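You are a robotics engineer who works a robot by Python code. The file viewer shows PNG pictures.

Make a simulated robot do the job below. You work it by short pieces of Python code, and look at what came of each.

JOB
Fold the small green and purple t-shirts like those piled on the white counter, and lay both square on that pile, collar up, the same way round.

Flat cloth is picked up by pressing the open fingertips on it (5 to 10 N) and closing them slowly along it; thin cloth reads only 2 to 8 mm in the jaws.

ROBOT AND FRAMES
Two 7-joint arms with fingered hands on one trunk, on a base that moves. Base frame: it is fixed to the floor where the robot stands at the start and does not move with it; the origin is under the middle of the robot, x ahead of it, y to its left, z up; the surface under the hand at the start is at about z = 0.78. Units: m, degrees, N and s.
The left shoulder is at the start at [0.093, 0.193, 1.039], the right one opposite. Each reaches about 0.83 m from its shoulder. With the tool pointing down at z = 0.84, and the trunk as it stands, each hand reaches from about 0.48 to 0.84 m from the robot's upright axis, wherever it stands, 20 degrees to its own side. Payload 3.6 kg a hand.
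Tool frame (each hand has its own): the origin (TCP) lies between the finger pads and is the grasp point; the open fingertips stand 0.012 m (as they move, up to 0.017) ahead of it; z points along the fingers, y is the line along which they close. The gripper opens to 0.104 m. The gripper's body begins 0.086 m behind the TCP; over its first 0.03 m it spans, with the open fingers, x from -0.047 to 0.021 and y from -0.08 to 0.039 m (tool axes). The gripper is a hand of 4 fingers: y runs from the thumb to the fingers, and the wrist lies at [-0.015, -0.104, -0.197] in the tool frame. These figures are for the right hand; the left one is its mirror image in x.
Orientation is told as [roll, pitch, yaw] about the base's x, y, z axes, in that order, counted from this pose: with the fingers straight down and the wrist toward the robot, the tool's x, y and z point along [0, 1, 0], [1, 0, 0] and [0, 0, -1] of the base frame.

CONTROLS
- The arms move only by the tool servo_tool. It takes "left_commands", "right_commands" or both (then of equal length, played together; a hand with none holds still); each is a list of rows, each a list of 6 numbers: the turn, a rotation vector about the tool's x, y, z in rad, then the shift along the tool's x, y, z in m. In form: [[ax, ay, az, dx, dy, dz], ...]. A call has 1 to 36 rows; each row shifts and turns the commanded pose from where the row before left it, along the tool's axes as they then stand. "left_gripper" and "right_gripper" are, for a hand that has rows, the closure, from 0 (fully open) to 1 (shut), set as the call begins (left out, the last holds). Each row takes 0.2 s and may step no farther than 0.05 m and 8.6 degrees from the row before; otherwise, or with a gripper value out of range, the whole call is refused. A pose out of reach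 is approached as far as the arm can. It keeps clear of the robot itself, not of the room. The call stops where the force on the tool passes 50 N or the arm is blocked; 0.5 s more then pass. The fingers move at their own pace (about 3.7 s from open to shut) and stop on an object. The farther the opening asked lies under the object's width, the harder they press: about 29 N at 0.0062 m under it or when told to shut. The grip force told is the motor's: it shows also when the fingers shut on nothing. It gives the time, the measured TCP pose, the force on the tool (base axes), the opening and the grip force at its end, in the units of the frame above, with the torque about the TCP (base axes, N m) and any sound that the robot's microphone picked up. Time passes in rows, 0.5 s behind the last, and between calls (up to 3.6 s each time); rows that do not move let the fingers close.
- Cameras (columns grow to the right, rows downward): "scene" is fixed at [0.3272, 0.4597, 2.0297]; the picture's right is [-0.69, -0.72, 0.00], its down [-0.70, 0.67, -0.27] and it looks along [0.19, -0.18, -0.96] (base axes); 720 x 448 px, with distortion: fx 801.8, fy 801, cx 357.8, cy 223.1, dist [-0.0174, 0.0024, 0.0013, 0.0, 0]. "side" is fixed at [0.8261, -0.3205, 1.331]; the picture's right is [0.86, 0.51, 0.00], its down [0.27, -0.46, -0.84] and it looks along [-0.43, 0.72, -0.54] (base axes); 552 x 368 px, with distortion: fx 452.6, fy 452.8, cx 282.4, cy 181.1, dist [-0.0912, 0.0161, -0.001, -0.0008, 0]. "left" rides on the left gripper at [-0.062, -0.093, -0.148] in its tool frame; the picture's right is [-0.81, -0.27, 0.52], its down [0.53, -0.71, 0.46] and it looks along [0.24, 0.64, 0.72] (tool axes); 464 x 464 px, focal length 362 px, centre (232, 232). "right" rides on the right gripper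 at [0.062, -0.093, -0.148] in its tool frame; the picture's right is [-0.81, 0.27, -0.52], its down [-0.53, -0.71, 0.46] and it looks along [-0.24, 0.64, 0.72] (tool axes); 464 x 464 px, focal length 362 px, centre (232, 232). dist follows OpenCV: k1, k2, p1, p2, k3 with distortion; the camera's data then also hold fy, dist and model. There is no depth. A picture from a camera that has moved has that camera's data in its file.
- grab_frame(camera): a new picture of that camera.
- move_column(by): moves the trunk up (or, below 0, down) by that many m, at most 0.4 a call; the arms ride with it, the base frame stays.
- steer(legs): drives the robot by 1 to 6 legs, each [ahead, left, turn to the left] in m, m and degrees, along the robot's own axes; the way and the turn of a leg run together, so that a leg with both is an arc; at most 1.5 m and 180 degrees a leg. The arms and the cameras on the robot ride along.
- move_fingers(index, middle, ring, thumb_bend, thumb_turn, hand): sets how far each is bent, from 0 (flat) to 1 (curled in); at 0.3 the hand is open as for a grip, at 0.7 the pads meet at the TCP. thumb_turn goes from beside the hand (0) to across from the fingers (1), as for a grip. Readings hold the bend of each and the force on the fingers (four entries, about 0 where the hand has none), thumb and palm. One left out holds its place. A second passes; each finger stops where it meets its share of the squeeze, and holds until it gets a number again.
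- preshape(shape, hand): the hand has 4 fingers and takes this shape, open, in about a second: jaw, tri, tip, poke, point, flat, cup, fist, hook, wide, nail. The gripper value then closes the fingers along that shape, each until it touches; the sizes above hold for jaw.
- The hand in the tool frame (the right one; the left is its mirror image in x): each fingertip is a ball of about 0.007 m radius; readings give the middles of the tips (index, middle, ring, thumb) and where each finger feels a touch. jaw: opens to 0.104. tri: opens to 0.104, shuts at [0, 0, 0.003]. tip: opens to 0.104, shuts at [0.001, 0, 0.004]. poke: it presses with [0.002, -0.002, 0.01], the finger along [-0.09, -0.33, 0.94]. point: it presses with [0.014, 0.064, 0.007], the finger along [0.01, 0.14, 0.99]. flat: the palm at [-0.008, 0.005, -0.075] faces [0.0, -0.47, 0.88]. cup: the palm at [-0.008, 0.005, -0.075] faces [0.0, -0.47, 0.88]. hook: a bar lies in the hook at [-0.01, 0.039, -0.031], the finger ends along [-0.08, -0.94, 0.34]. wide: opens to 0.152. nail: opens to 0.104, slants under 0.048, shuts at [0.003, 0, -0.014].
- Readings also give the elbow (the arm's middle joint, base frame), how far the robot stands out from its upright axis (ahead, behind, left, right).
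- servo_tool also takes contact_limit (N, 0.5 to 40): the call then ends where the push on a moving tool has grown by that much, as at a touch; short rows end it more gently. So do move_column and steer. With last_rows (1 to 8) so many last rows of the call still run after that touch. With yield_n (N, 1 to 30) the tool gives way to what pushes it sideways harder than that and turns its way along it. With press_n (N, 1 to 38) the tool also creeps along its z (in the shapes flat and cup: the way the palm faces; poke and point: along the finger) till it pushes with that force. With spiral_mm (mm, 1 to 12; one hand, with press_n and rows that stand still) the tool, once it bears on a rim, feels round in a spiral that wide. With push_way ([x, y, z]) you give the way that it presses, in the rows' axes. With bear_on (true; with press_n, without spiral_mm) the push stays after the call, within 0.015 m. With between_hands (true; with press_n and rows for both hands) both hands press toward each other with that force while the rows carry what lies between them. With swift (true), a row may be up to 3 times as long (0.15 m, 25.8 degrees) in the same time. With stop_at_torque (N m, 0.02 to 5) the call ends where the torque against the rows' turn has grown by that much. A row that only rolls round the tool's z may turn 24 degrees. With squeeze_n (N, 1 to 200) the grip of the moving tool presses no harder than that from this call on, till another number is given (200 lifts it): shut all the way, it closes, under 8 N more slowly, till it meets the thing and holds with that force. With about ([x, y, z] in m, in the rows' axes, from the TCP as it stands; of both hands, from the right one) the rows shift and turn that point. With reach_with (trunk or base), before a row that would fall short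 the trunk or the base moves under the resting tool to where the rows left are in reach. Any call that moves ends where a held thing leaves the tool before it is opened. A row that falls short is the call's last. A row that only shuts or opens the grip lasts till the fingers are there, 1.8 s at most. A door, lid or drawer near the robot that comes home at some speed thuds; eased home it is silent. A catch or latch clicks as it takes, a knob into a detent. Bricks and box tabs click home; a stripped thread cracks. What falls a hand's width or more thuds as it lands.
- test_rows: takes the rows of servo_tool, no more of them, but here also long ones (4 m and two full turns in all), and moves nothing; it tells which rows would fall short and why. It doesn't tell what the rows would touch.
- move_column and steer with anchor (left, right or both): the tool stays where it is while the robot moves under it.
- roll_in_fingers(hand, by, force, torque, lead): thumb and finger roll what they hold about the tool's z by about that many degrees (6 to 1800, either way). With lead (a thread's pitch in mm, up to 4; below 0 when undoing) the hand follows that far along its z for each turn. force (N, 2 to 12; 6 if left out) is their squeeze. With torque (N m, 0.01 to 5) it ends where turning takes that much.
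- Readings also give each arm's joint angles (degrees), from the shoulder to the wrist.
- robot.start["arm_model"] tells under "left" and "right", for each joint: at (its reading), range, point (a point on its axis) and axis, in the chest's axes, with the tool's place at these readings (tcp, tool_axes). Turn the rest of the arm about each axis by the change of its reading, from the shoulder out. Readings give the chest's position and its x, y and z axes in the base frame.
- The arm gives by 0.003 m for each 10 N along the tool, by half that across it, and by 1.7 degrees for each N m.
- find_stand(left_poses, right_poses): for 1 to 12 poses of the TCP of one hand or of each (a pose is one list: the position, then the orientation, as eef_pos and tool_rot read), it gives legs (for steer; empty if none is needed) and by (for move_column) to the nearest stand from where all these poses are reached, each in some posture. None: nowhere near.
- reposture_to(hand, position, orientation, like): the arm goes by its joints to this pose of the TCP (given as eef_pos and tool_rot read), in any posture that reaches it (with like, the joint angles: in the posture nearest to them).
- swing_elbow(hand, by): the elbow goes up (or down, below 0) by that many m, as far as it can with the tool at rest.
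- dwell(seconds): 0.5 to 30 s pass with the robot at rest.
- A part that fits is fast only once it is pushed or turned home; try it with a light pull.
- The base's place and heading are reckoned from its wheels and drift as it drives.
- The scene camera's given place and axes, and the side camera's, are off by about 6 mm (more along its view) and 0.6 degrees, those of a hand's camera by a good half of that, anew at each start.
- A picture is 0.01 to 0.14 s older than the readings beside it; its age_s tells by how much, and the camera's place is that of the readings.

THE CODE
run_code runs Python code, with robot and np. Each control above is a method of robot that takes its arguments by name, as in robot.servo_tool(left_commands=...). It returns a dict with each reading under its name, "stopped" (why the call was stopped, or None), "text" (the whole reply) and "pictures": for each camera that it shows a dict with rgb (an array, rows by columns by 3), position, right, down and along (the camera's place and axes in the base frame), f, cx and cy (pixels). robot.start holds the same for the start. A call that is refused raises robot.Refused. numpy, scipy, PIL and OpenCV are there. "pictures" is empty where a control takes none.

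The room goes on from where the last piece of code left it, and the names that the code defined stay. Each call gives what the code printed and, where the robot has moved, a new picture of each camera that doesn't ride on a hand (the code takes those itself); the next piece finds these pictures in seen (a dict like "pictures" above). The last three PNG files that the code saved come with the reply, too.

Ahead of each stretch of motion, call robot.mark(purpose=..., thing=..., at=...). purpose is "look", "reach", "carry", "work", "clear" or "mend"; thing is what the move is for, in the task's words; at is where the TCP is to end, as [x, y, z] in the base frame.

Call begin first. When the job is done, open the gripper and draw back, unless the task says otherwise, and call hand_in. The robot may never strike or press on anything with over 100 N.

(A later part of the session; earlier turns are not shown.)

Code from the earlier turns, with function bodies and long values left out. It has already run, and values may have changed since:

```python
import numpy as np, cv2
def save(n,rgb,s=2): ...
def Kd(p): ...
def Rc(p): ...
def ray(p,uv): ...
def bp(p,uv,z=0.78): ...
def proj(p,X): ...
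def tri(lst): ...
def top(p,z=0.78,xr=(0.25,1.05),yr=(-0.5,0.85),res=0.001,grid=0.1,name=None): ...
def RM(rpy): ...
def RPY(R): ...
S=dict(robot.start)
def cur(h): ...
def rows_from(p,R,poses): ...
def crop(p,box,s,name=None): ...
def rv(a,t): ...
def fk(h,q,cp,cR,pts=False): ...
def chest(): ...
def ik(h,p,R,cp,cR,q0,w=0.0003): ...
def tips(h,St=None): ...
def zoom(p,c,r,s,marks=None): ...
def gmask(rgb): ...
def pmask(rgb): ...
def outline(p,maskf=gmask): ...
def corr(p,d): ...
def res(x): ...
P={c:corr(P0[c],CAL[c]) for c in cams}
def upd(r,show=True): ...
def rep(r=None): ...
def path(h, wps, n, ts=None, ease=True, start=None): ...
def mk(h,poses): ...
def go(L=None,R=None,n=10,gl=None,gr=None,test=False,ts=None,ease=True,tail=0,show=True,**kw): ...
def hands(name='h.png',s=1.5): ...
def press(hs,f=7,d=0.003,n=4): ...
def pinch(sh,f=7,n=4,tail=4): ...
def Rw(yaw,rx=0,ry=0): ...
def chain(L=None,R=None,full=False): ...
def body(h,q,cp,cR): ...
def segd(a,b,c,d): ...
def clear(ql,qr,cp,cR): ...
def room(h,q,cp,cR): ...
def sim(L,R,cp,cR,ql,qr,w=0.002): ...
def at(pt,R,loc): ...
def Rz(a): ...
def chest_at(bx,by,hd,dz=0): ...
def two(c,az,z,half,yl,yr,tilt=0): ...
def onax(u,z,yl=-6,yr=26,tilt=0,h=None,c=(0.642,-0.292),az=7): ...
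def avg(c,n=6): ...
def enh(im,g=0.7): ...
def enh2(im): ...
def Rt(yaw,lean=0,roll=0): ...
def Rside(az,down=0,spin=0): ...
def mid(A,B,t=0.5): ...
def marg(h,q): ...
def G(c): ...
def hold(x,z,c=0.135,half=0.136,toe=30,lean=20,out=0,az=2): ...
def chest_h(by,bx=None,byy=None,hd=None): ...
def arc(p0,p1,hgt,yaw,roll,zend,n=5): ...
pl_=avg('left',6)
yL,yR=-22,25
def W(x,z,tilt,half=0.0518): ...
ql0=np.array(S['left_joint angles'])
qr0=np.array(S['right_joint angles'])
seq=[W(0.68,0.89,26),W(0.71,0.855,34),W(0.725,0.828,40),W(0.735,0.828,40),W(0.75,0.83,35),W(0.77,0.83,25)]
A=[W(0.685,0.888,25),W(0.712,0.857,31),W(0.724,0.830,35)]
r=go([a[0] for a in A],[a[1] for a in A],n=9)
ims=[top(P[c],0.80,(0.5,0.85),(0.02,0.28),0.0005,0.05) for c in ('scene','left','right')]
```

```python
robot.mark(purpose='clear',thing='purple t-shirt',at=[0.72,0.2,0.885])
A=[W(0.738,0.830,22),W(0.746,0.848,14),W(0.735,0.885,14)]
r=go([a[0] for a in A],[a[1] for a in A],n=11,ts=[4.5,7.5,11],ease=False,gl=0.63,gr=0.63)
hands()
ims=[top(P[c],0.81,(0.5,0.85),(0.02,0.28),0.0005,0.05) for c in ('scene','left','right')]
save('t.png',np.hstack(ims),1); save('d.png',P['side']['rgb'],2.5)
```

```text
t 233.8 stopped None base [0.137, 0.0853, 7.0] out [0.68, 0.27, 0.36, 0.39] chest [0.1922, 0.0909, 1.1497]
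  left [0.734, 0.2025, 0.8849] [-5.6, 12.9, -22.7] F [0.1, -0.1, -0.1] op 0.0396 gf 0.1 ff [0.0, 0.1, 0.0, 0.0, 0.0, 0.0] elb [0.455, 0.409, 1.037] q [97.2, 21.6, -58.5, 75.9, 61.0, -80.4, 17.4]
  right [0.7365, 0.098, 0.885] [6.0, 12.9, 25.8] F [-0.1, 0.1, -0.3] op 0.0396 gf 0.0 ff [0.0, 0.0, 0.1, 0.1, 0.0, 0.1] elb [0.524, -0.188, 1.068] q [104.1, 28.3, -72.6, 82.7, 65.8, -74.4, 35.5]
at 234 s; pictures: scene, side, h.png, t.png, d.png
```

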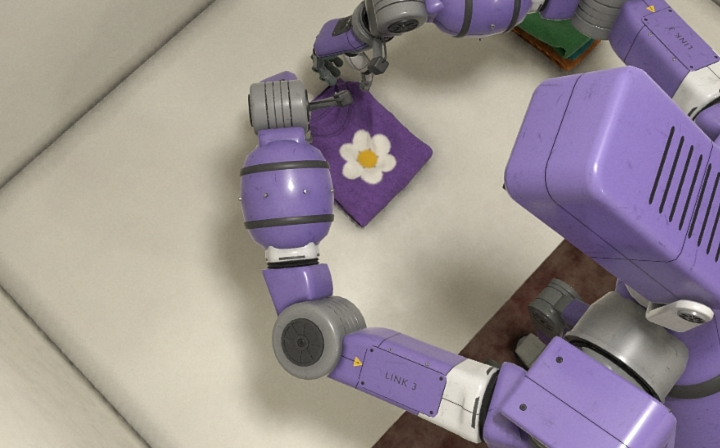

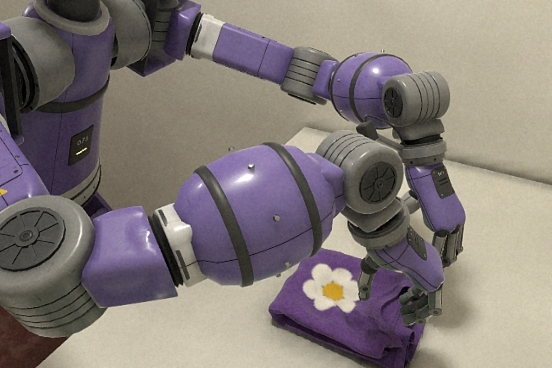

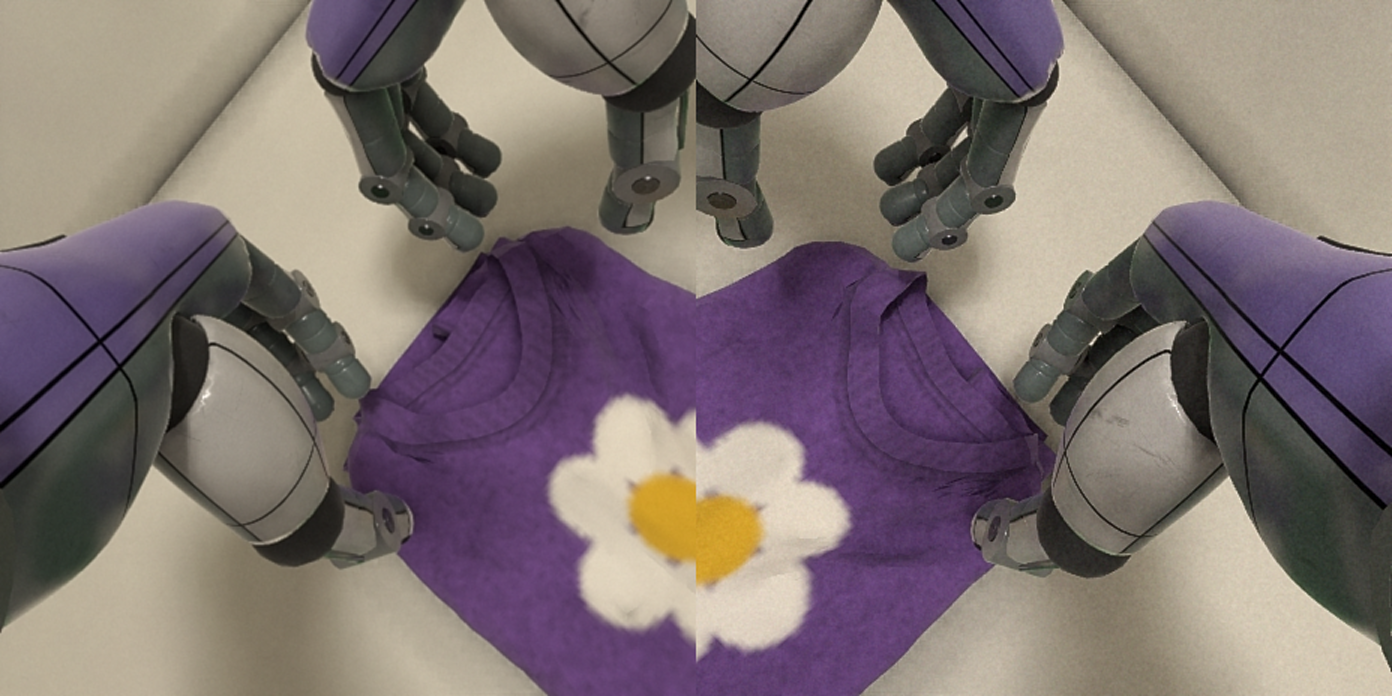

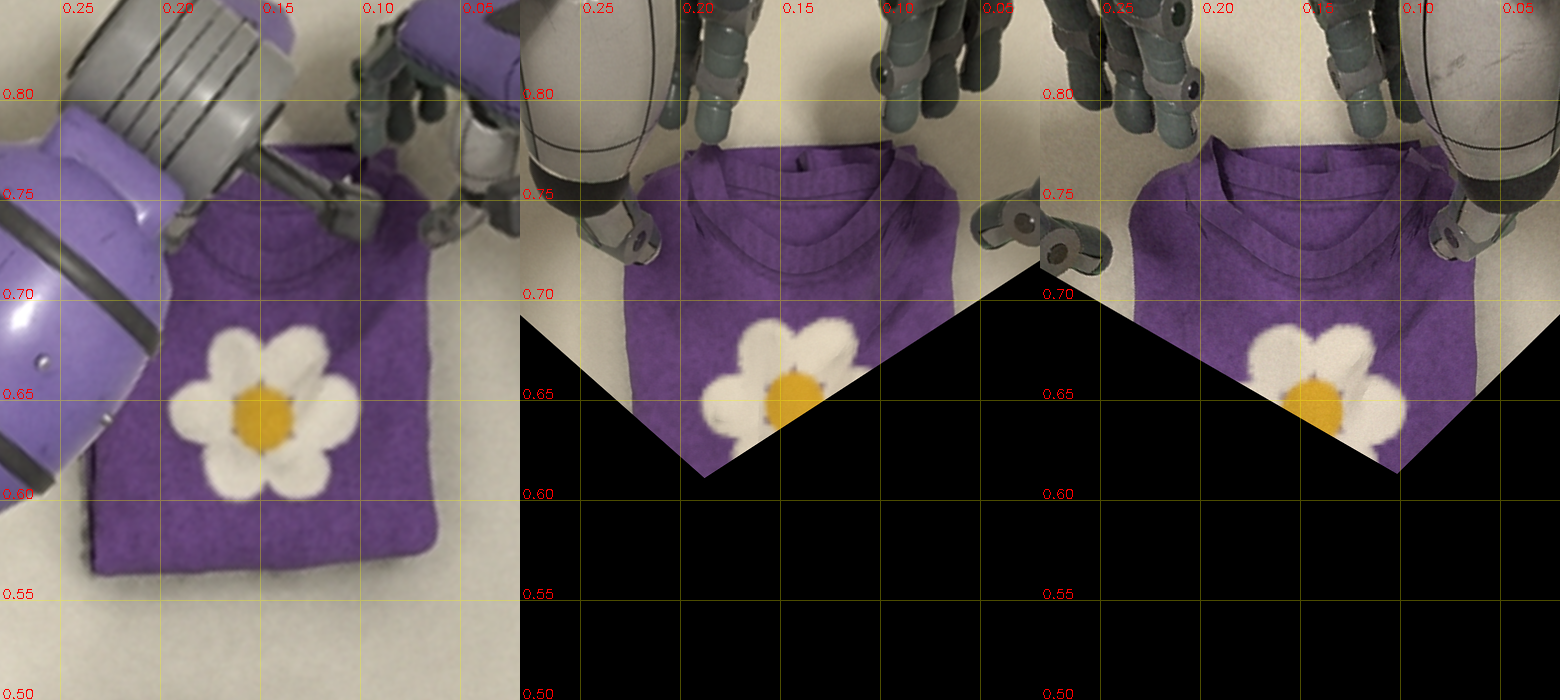

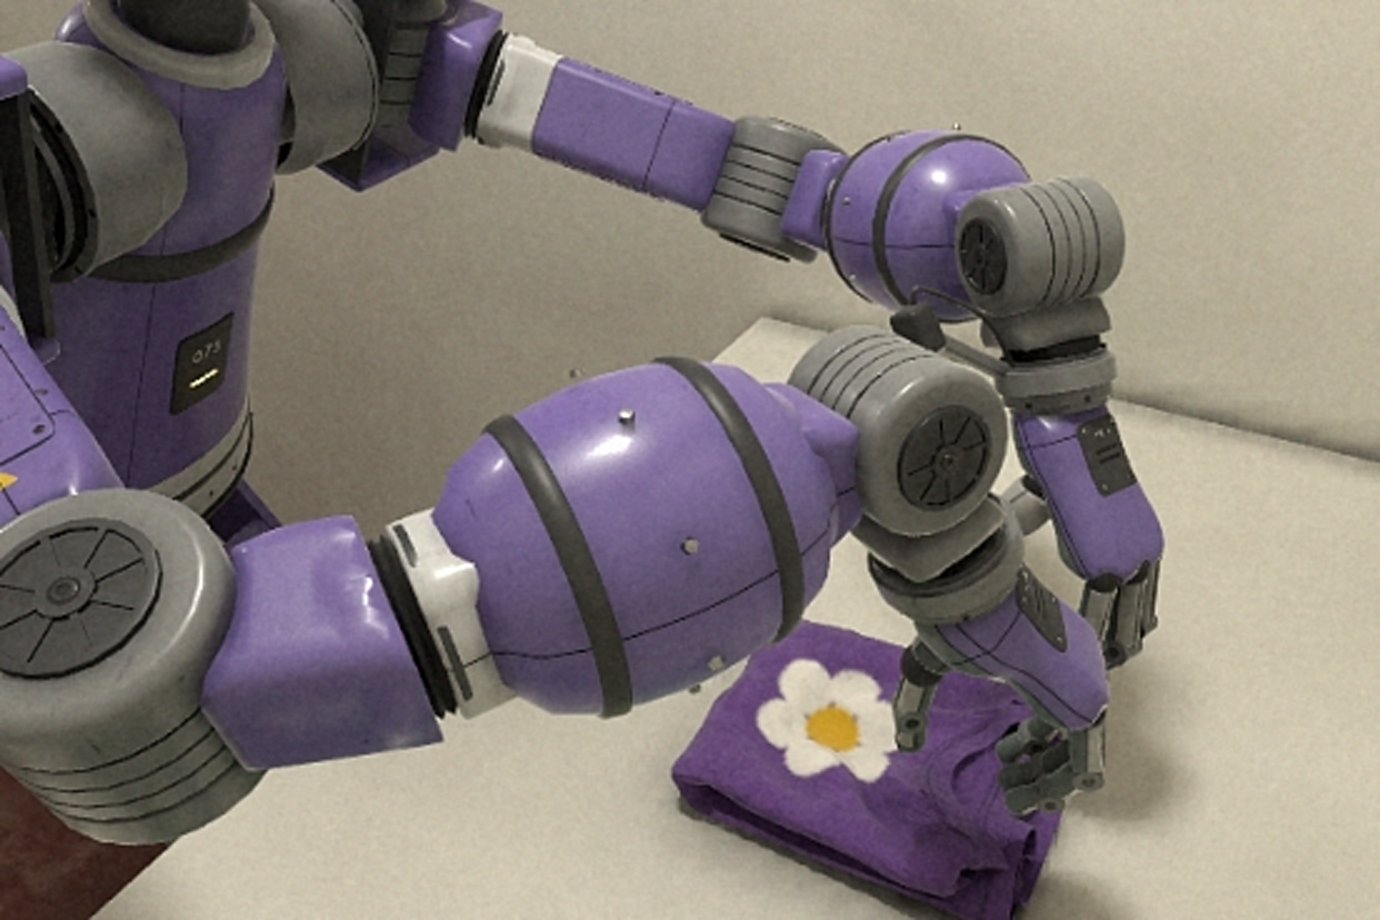

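```python
a=np.radians(7); u=np.array([np.cos(a),np.sin(a),0]); v=np.array([-u[1],u[0],0]); c=np.array([0.642,-0.292,0])
pts=[c+su*0.1075*u+sv*0.0875*v+[0,0,z] for su in(-1,1) for sv in(-1,1) for z in (0.78,0.823,0.845,0.865,0.885)]
im=zoom(pl_,(100,100),85,6,proj(pl_,np.array(pts)))
save('z.png',im,1)
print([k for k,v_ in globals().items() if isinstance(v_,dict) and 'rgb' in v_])
print(tri([(P['left'],(440,345)),(P['right'],(17,360))]))
```

```text
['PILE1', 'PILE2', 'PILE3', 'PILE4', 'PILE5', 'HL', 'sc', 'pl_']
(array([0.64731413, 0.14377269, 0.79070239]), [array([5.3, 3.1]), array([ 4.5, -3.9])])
at 234 s; pictures: z.png
```

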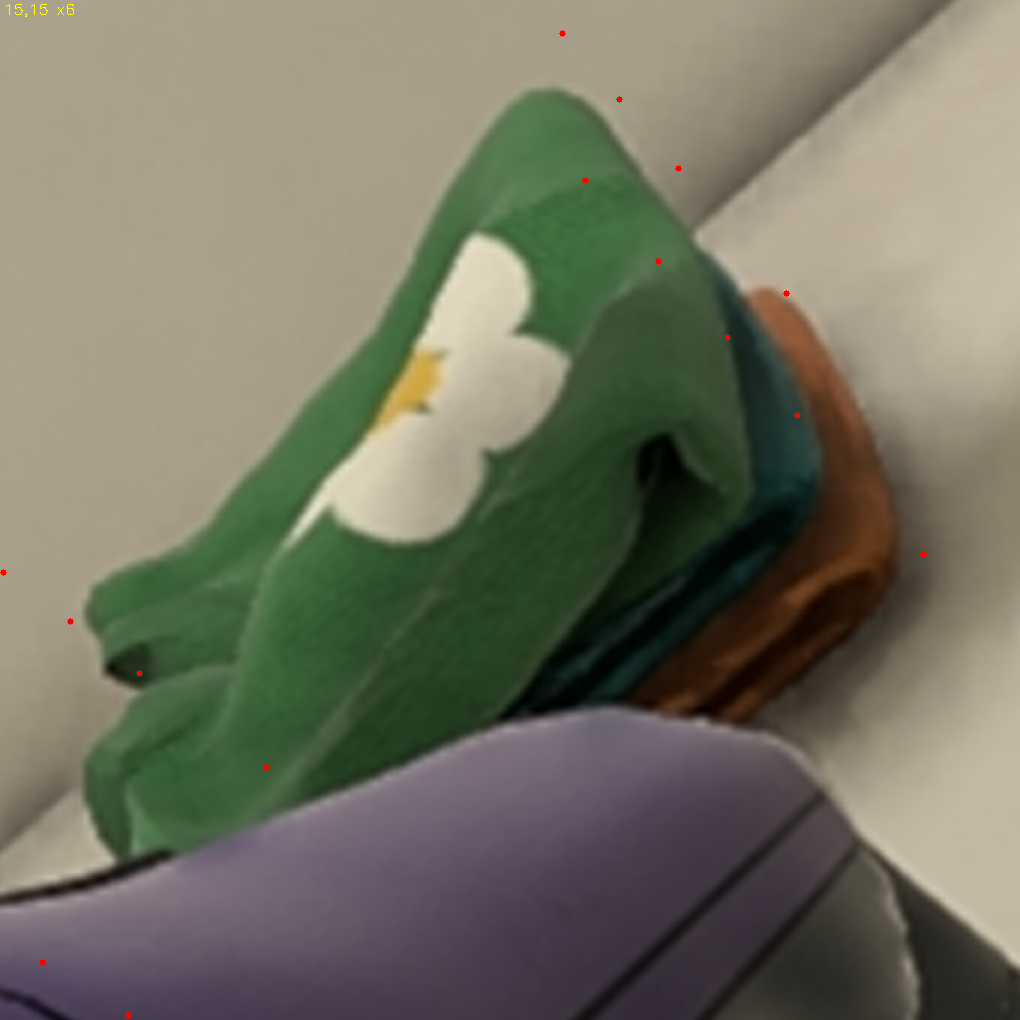

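```python
ql0=np.array(S['left_joint angles']); qr0=np.array(S['right_joint angles'])
hf=0.055
def OA(u,z,tilt=0): return onax(u,z,-13,27,tilt,h=0.055)
seq=[OA(-0.10,1.04),OA(-0.08,1.03),OA(-0.052,1.005),OA(-0.01,0.965),OA(0.032,0.915),OA(0.056,0.868),OA(0.07,0.92)]
for b in [(0.117,0.078,-17.6),(0.137,0.085,-12),(0.137,0.085,-18),(0.12,0.11,-22),(0.137,0.12,-20)]:
    print(b); sim([s[0] for s in seq],[s[1] for s in seq],*chest_at(*b),ql0,qr0)
```

```text
(0.117, 0.078, -17.6)
0 0 [ 114  -15  -64   79   37 -113   78] [106  63 -52  93  95 -80 -16] [0.013 6.    6.   ] (np.float64(0.289), np.float64(0.389)) (np.float64(0.287), np.float64(0.014))
0 0 [ 113  -13  -65   78   37 -110   76] [106  60 -53  90  93 -79 -17] [0.013 6.    6.   ] (np.float64(0.285), np.float64(0.389)) (np.float64(0.283), np.float64(0.017))
0 0 [ 111  -11  -66   76   36 -105   74] [105  55 -55  85  91 -76 -19] [0.013 6.    6.   ] (np.float64(0.273), np.float64(0.389)) (np.float64(0.274), np.float64(0.021))
0 0 [108  -8 -68  71  34 -97  71] [104  48 -57  76  88 -72 -23] [0.013 6.    6.   ] (np.float64(0.235), np.float64(0.389)) (np.float64(0.235), np.float64(0.028))
0 0 [105  -7 -71  63  32 -87  67] [102  40 -59  63  86 -67 -29] [0.013 6.    6.   ] (np.float64(0.185), np.float64(0.389)) (np.float64(0.185), np.float64(0.037))
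0 0 [102  -8 -72  55  30 -79  66] [100  33 -60  51  86 -63 -36] [0.013 6.    6.   ] (np.float64(0.138), np.float64(0.389)) (np.float64(0.138), np.float64(0.039))
0 0 [107  -8 -69  54  33 -82  62] [106  30 -60  47  86 -68 -36] [0.013 6.    6.   ] (np.float64(0.19), np.float64(0.389)) (np.float64(0.19), np.float64(0.04))
(0.137, 0.085, -12)
0 0 [ 123  -21  -74   74   51 -105   84] [106  78 -56  99 102 -76 -18] [0.013 6.    6.   ] (np.float64(0.31), np.float64(0.37)) (np.float64(0.304), np.float64(0.014))
0 0 [ 122  -20  -75   73   50 -102   82] [106  74 -57  97 100 -75 -18] [0.013 6.    6.   ] (np.float64(0.3), np.float64(0.37)) (np.float64(0.299), np.float64(0.016))
0 0 [120 -18 -77  71  48 -98  80] [105  70 -58  93  97 -72 -19] [0.013 6.    6.   ] (np.float64(0.275), np.float64(0.37)) (np.float64(0.275), np.float64(0.019))
0 0 [116 -16 -80  66  46 -90  77] [103  63 -61  85  94 -68 -21] [0.013 6.    6.   ] (np.float64(0.235), np.float64(0.37)) (np.float64(0.235), np.float64(0.024))
0 0 [112 -15 -83  57  44 -81  73] [100  55 -63  74  91 -63 -26] [0.013 6.    6.   ] (np.float64(0.185), np.float64(0.37)) (np.float64(0.185), np.float64(0.032))
0 0 [108 -17 -86  49  42 -73  70] [ 98  49 -64  65  91 -59 -31] [0.013 6.    6.   ] (np.float64(0.138), np.float64(0.37)) (np.float64(0.138), np.float64(0.039))
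0 0 [113 -17 -82  47  45 -76  66] [104  47 -63  63  91 -65 -30] [0.013 6.    6.   ] (np.float64(0.19), np.float64(0.37)) (np.float64(0.19), np.float64(0.04))
(0.137, 0.085, -18)
0 0 [ 116  -16  -67   80   41 -113   83] [105  66 -52  96  97 -79 -17] [0.013 6.    6.   ] (np.float64(0.3), np.float64(0.383)) (np.float64(0.289), np.float64(0.015))
0 0 [ 115  -14  -68   79   41 -110   81] [105  63 -53  93  95 -78 -18] [0.013 6.    6.   ] (np.float64(0.296), np.float64(0.383)) (np.float64(0.285), np.float64(0.017))
0 0 [ 113  -11  -70   78   39 -106   79] [104  58 -55  88  93 -76 -19] [0.013 6.    6.   ] (np.float64(0.275), np.float64(0.383)) (np.float64(0.275), np.float64(0.021))
0 0 [110  -8 -72  73  37 -98  75] [103  51 -57  80  89 -72 -22] [0.013 6.    6.   ] (np.float64(0.235), np.float64(0.383)) (np.float64(0.235), np.float64(0.027))
0 0 [106  -7 -75  66  35 -89  72] [101  43 -59  68  87 -67 -28] [0.013 6.    6.   ] (np.float64(0.185), np.float64(0.383)) (np.float64(0.185), np.float64(0.037))
0 0 [103  -7 -77  59  33 -81  70] [ 99  37 -60  58  87 -62 -34] [0.013 6.    6.   ] (np.float64(0.138), np.float64(0.383)) (np.float64(0.138), np.float64(0.039))
0 0 [108  -7 -74  58  36 -84  67] [105  35 -60  55  87 -67 -33] [0.013 6.    6.   ] (np.float64(0.19), np.float64(0.383)) (np.float64(0.19), np.float64(0.04))
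(0.12, 0.11, -22)
0 0 [ 114  -15  -64   74   36 -112   78] [107  55 -52  84  94 -83 -23] [0.013 6.    6.   ] (np.float64(0.293), np.float64(0.367)) (np.float64(0.284), np.float64(0.026))
0 0 [ 114  -14  -64   73   35 -110   76] [108  52 -53  80  92 -82 -24] [0.013 6.    6.   ] (np.float64(0.288), np.float64(0.367)) (np.float64(0.281), np.float64(0.028))
0 0 [ 111  -11  -66   72   34 -105   74] [107  48 -54  75  90 -79 -26] [0.013 6.    6.   ] (np.float64(0.275), np.float64(0.367)) (np.float64(0.273), np.float64(0.03))
0 0 [108  -9 -68  67  32 -97  71] [106  40 -56  65  88 -74 -31] [0.013 6.    6.   ] (np.float64(0.235), np.float64(0.367)) (np.float64(0.235), np.float64(0.033))
0 0 [105  -7 -69  59  31 -87  68] [105  31 -58  49  86 -69 -39] [0.013 6.    6.   ] (np.float64(0.185), np.float64(0.367)) (np.float64(0.185), np.float64(0.037))
0 0 [102  -8 -71  51  29 -79  66] [105  22 -57  32  87 -65 -50] [0.013 6.    6.   ] (np.float64(0.138), np.float64(0.367)) (np.float64(0.138), np.float64(0.039))
0 0 [108  -8 -68  50  32 -82  62] [112  17 -57  23  87 -69 -51] [0.013 6.    6.   ] (np.float64(0.19), np.float64(0.367)) (np.float64(0.19), np.float64(0.04))
(0.137, 0.12, -20)
0 0 [ 115  -20  -65   71   36 -111   79] [106  62 -51  87  97 -82 -24] [0.013 6.    6.   ] (np.float64(0.298), np.float64(0.353)) (np.float64(0.286), np.float64(0.026))
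0 0 [ 115  -19  -65   70   35 -109   77] [106  59 -52  84  95 -81 -25] [0.013 6.    6.   ] (np.float64(0.293), np.float64(0.353)) (np.float64(0.282), np.float64(0.028))
0 0 [ 112  -16  -67   68   34 -104   75] [105  55 -53  79  93 -78 -26] [0.013 6.    6.   ] (np.float64(0.275), np.float64(0.353)) (np.float64(0.273), np.float64(0.03))
0 0 [109 -13 -69  64  33 -97  72] [104  47 -56  70  90 -74 -30] [0.013 6.    6.   ] (np.float64(0.235), np.float64(0.353)) (np.float64(0.235), np.float64(0.033))
0 0 [106 -12 -71  56  31 -87  69] [102  38 -57  57  88 -69 -37] [0.013 6.    6.   ] (np.float64(0.185), np.float64(0.353)) (np.float64(0.185), np.float64(0.037))
0 0 [103 -13 -73  48  29 -78  67] [101  31 -58  44  88 -65 -45] [0.013 6.    6.   ] (np.float64(0.138), np.float64(0.353)) (np.float64(0.138), np.float64(0.039))
0 0 [108 -13 -70  47  32 -81  63] [108  29 -58  40  88 -70 -44] [0.013 6.    6.   ] (np.float64(0.19), np.float64(0.353)) (np.float64(0.19), np.float64(0.04))
at 234 s; pictures: none, as the robot has not moved
```

```python
pL=np.array([0.743,0.202,0.812]); pR=np.array([0.7455,0.092,0.812]); yL,yR=-20,20
robot.mark(purpose='reach',thing='purple t-shirt',at=pL.tolist())
r=go([(pL+[0,0,0.025],Rw(yL)),(pL,Rw(yL))],[(pR+[0,0,0.025],Rw(yR)),(pR,Rw(yR))],n=7,ts=[4.5,7],gl=0.62,gr=0.62)
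hands(); save('d.png',P['side']['rgb'],2.5)
```

```text
t 235.8 stopped None base [0.137, 0.0853, 7.0] out [0.69, 0.27, 0.38, 0.4] chest [0.1932, 0.091, 1.1446]
  left [0.7429, 0.2012, 0.812] [0.0, 0.2, -20.2] F [-0.1, 0.2, 0.1] op 0.0396 gf 0.0 ff [0.1, 0.1, 0.0, 0.0, 0.1, 0.1] elb [0.422, 0.426, 0.982] q [86.3, 25.8, -60.7, 85.4, 43.8, -64.6, 24.3]
  right [0.7456, 0.0921, 0.8126] [0.0, 0.1, 19.9] F [0.3, -0.1, 0.2] op 0.0399 gf 0.1 ff [0.0, 0.0, 0.1, 0.1, 0.0, 0.0] elb [0.505, -0.206, 1.021] q [95.4, 31.5, -76.9, 91.7, 40.9, -64.7, 51.1]
at 236 s; pictures: scene, side, h.png, d.png
```

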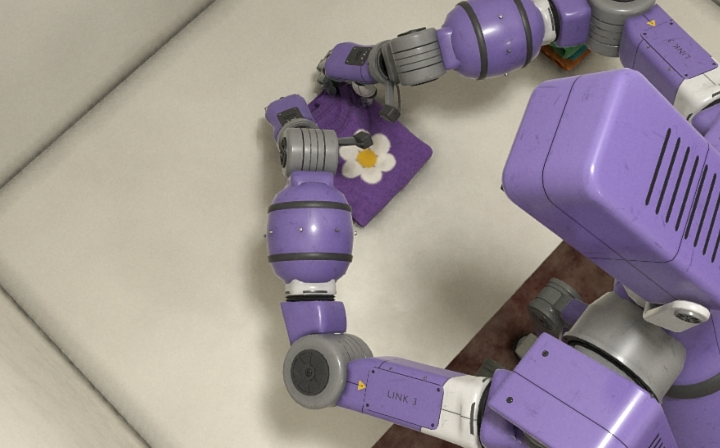

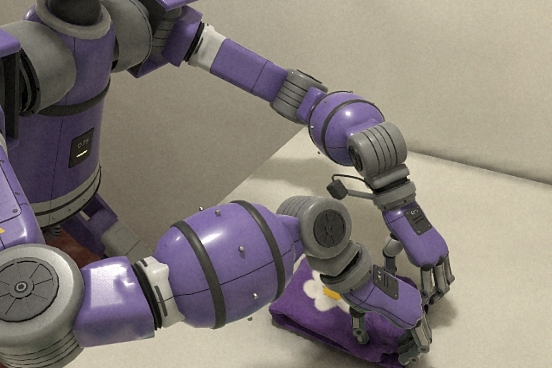

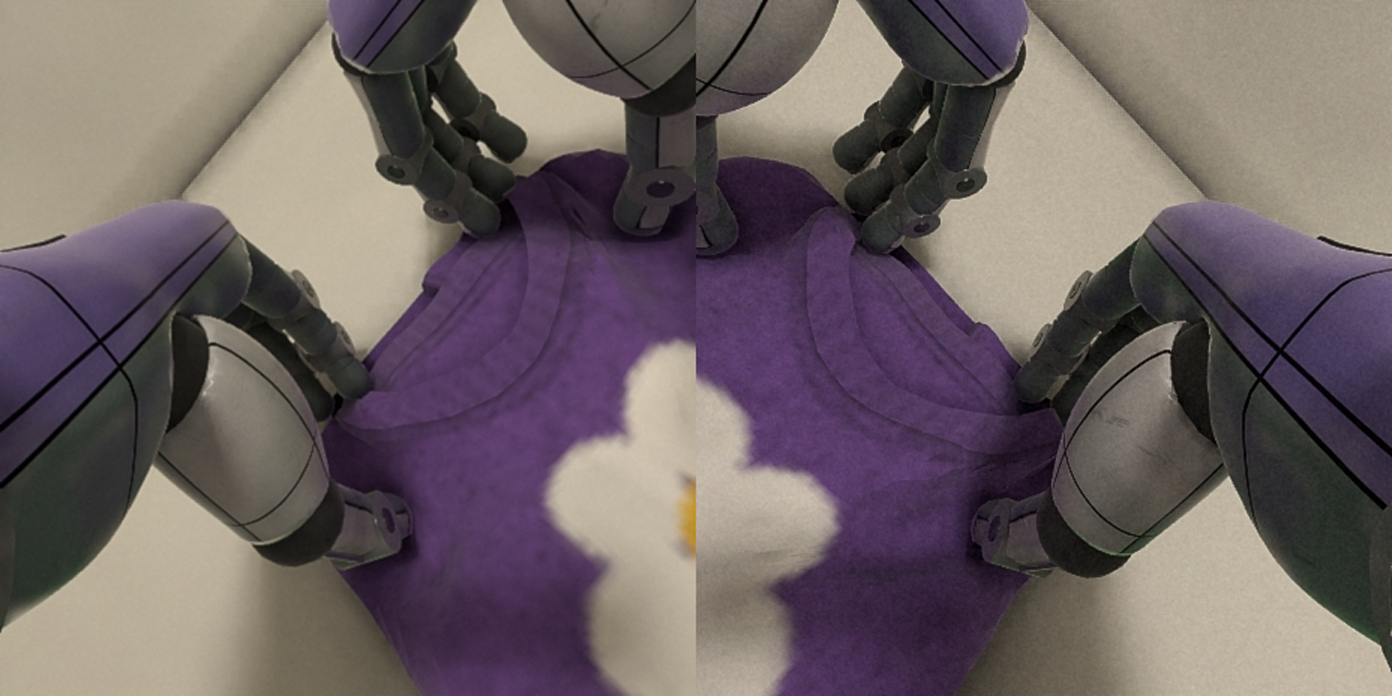

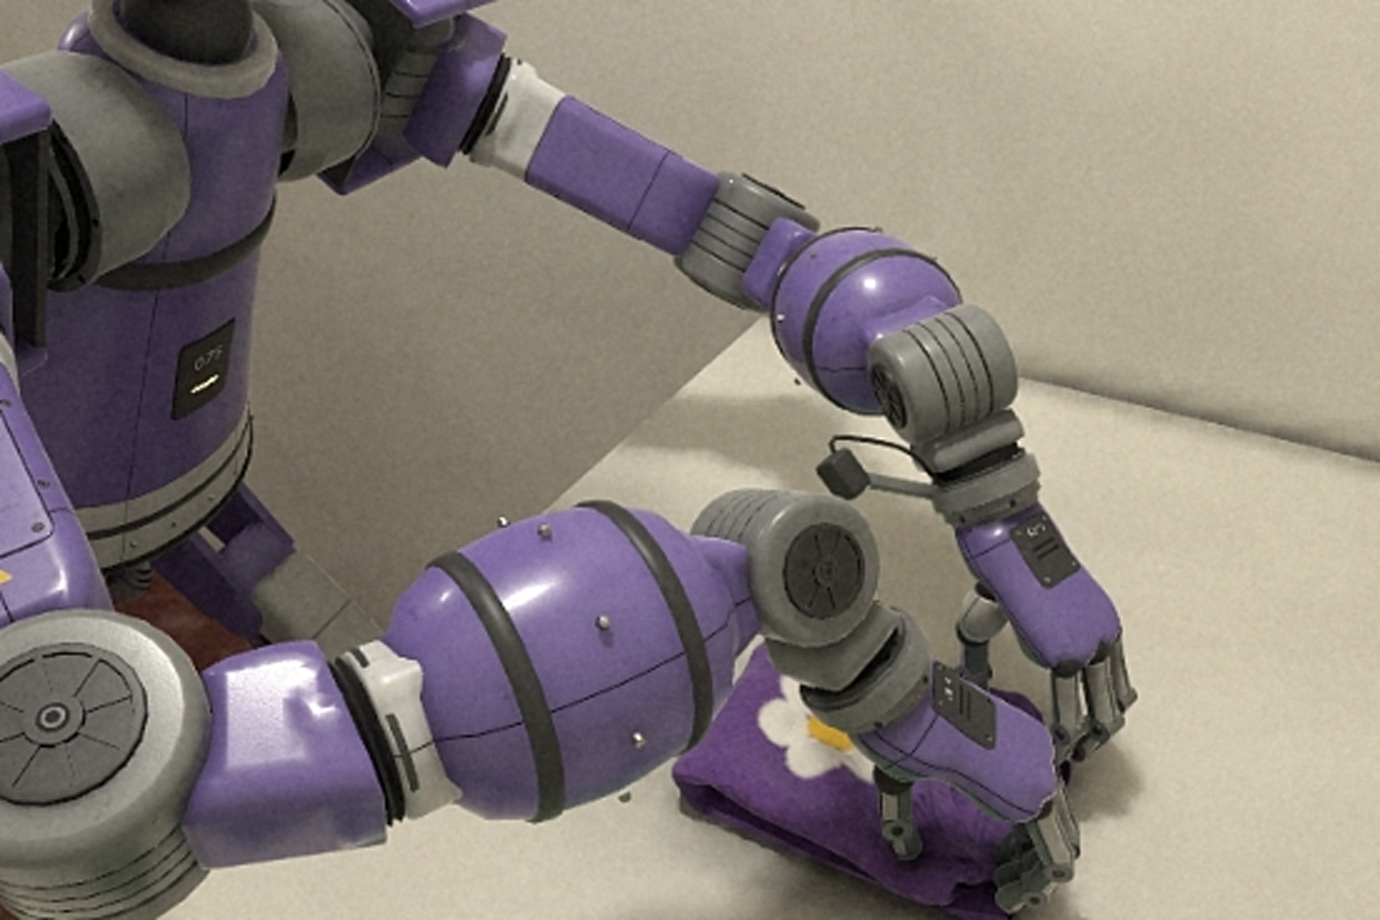

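```python
r=press(['left','right'],f=8,d=0.008,n=5)
hands('h0.png')
r=pinch({'left':0,'right':0},f=8,tail=4)
print(np.round(S['left_fingertips'],3),np.round(S['right_fingertips'],3))
hands(); save('d.png',P['side']['rgb'],2.5)
```

```text
t 237.5 stopped None base [0.137, 0.0853, 7.0] out [0.69, 0.27, 0.38, 0.4] chest [0.1919, 0.0909, 1.1447]
  left [0.7427, 0.1999, 0.7994] [0.0, 0.2, -20.2] F [-0.5, -0.1, 8.3] op 0.0386 gf 0.0 ff [0.1, 0.0, 0.0, 0.0, 0.1, 0.1] elb [0.42, 0.422, 0.976] q [85.2, 25.2, -61.0, 83.9, 42.9, -63.0, 23.9]
  right [0.7457, 0.0927, 0.7985] [0.0, 0.2, 19.8] F [-0.5, 0.0, 7.8] op 0.0383 gf 0.0 ff [0.0, 0.1, 0.1, 0.0, 0.0, 0.0] elb [0.503, -0.203, 1.014] q [93.9, 30.9, -77.2, 90.1, 39.6, -63.2, 51.0]
t 241.9 stopped None base [0.137, 0.0853, 7.0] out [0.67, 0.27, 0.38, 0.4] chest [0.1918, 0.0908, 1.1447]
  left [0.7419, 0.1999, 0.7987] [-0.1, 0.0, -20.2] F [-1.6, -0.8, 7.7] op 0.0 gf 29.3 ff [0.0, 0.0, 0.0, 0.0, 0.1, 0.0] elb [0.419, 0.423, 0.976] q [85.0, 25.3, -60.9, 84.2, 42.8, -62.8, 24.0]
  right [0.7451, 0.0924, 0.7977] [0.0, 0.1, 19.9] F [-1.1, -0.9, 8.0] op 0.0 gf 29.1 ff [0.1, 0.0, 0.0, 0.0, 0.1, 0.0] elb [0.502, -0.203, 1.013] q [93.8, 31.0, -77.2, 90.3, 39.4, -63.1, 51.1]
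[[-0.006  0.001  0.003]
 [ 0.011 -0.001  0.004]
 [ 0.028 -0.     0.   ]
 [-0.001 -0.015  0.002]] [[ 0.005  0.     0.003]
 [-0.011 -0.     0.004]
 [-0.027 -0.    -0.001]
 [ 0.001 -0.017  0.003]]
at 242 s; pictures: scene, side, h0.png, h.png, d.png
```

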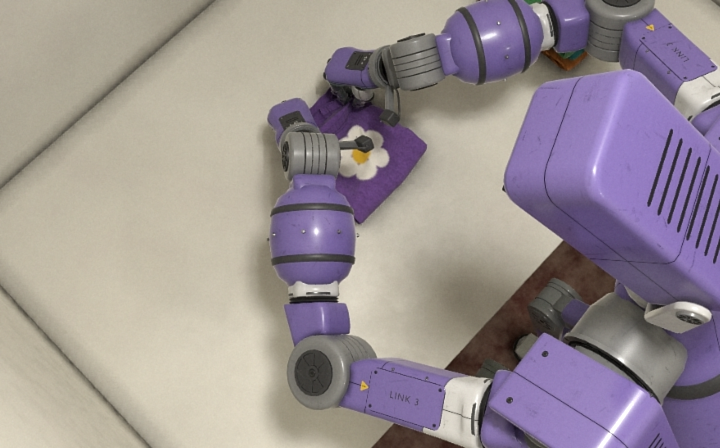

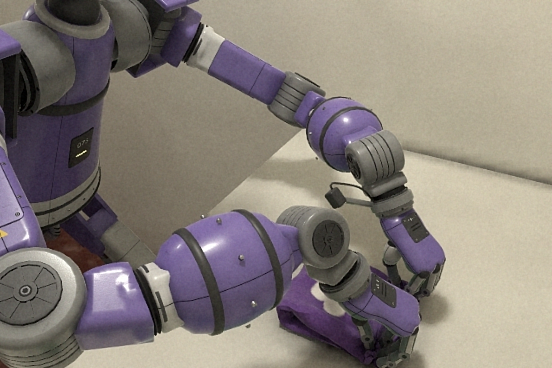

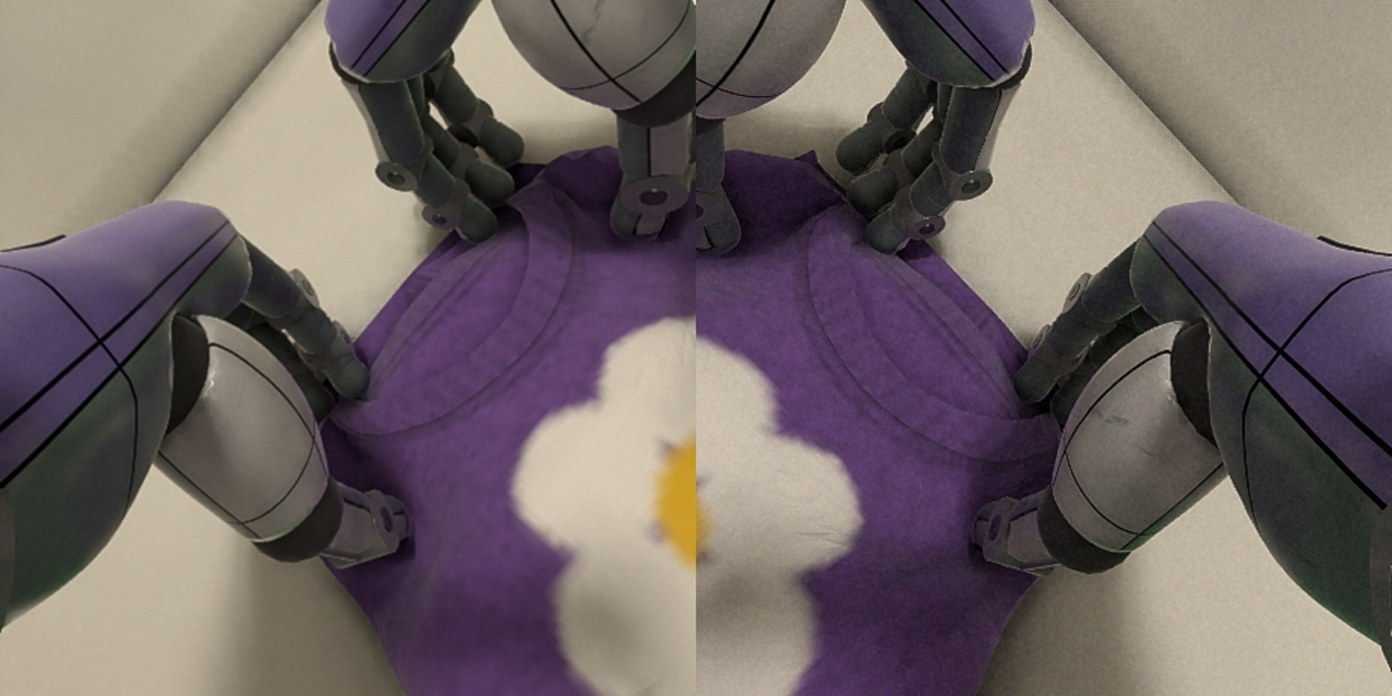

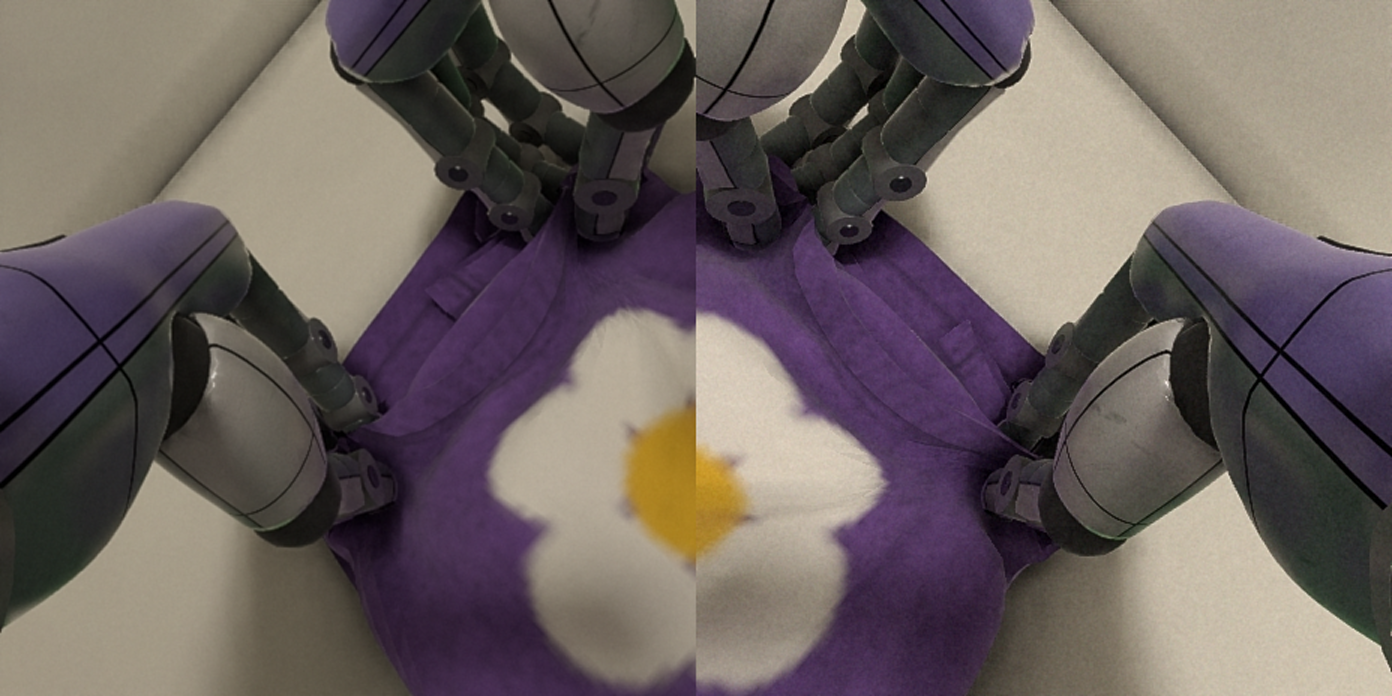

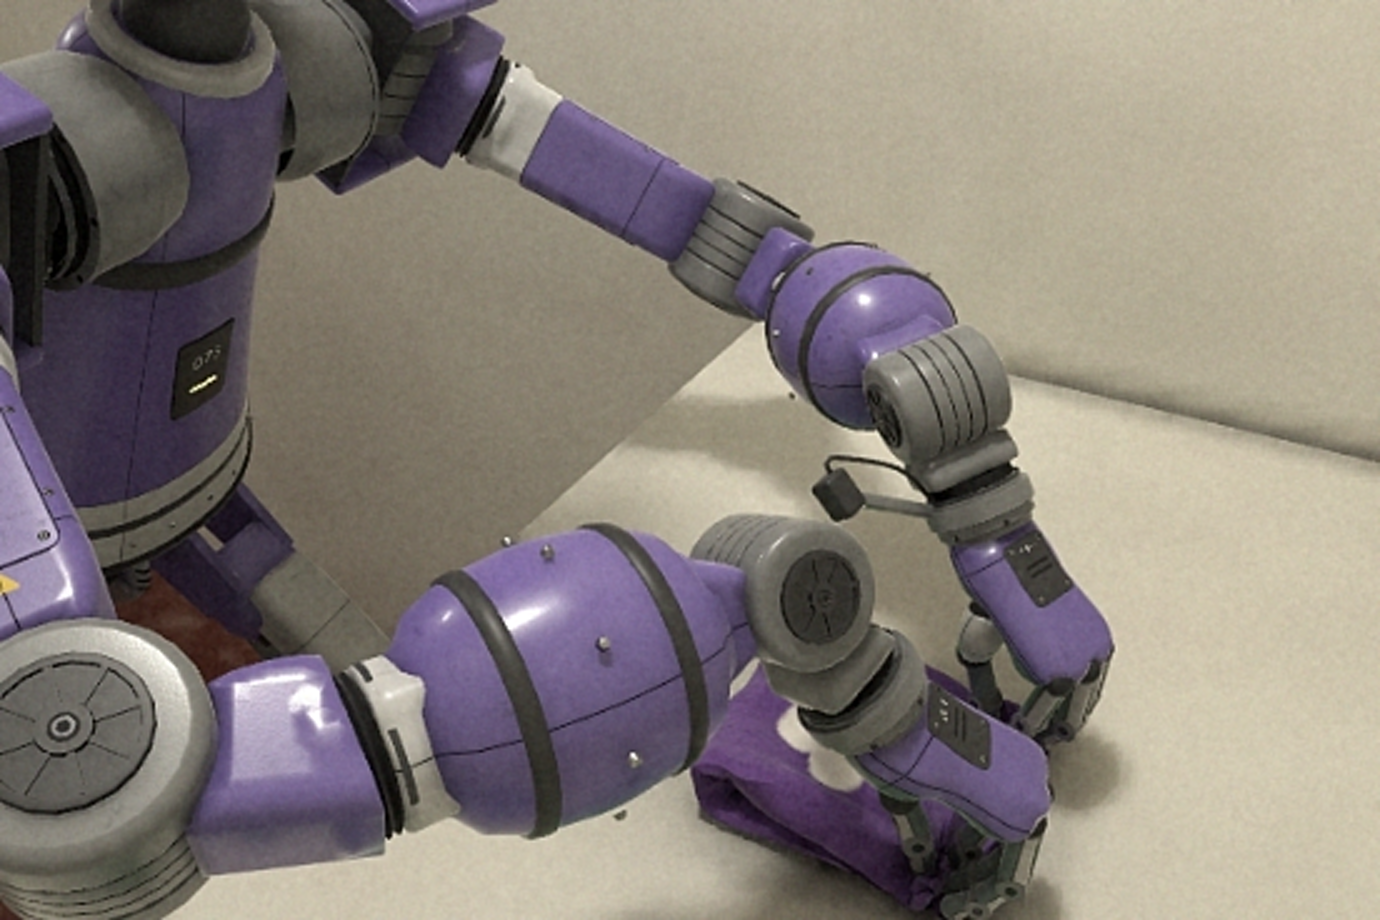

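```python
top(avg('scene',4),0.80,(0.5,0.85),(0.02,0.28),0.0005,0.05,'t.png')
robot.mark(purpose='carry',thing='purple t-shirt',at=[0.738,0.2,0.84])
r=go([((0.738,0.2005,0.842),Rw(yL))],[((0.741,0.092,0.842),Rw(yR))],n=5)
print(np.round(S['left_fingertips'],3),np.round(S['right_fingertips'],3))
hands(); crop(P['side'],(250,220,480,368),5,'d.png')
```

```text
t 243.3 stopped None base [0.137, 0.0853, 7.0] out [0.66, 0.27, 0.39, 0.41] chest [0.1932, 0.0911, 1.1446]
  left [0.7383, 0.2014, 0.8366] [-0.1, 0.1, -19.7] F [0.0, -1.0, -0.2] op 0.0 gf 29.1 ff [0.1, 0.0, 0.0, 0.1, 0.0, 0.0] elb [0.423, 0.43, 0.988] q [87.4, 26.5, -59.1, 88.7, 44.3, -68.4, 25.6]
  right [0.7412, 0.0924, 0.8374] [0.0, 0.1, 19.9] F [-0.4, 0.7, -0.3] op 0.0 gf 29.1 ff [0.0, 0.0, 0.0, 0.0, 0.1, 0.0] elb [0.506, -0.209, 1.028] q [96.6, 32.2, -74.8, 94.7, 42.3, -68.4, 50.7]
[[-0.006  0.001  0.003]
 [ 0.012 -0.     0.004]
 [ 0.028 -0.     0.   ]
 [-0.    -0.015  0.001]] [[ 0.005  0.     0.004]
 [-0.011 -0.     0.004]
 [-0.027 -0.    -0.001]
 [ 0.001 -0.015  0.004]]
at 243 s; pictures: scene, side, t.png, h.png, d.png
```

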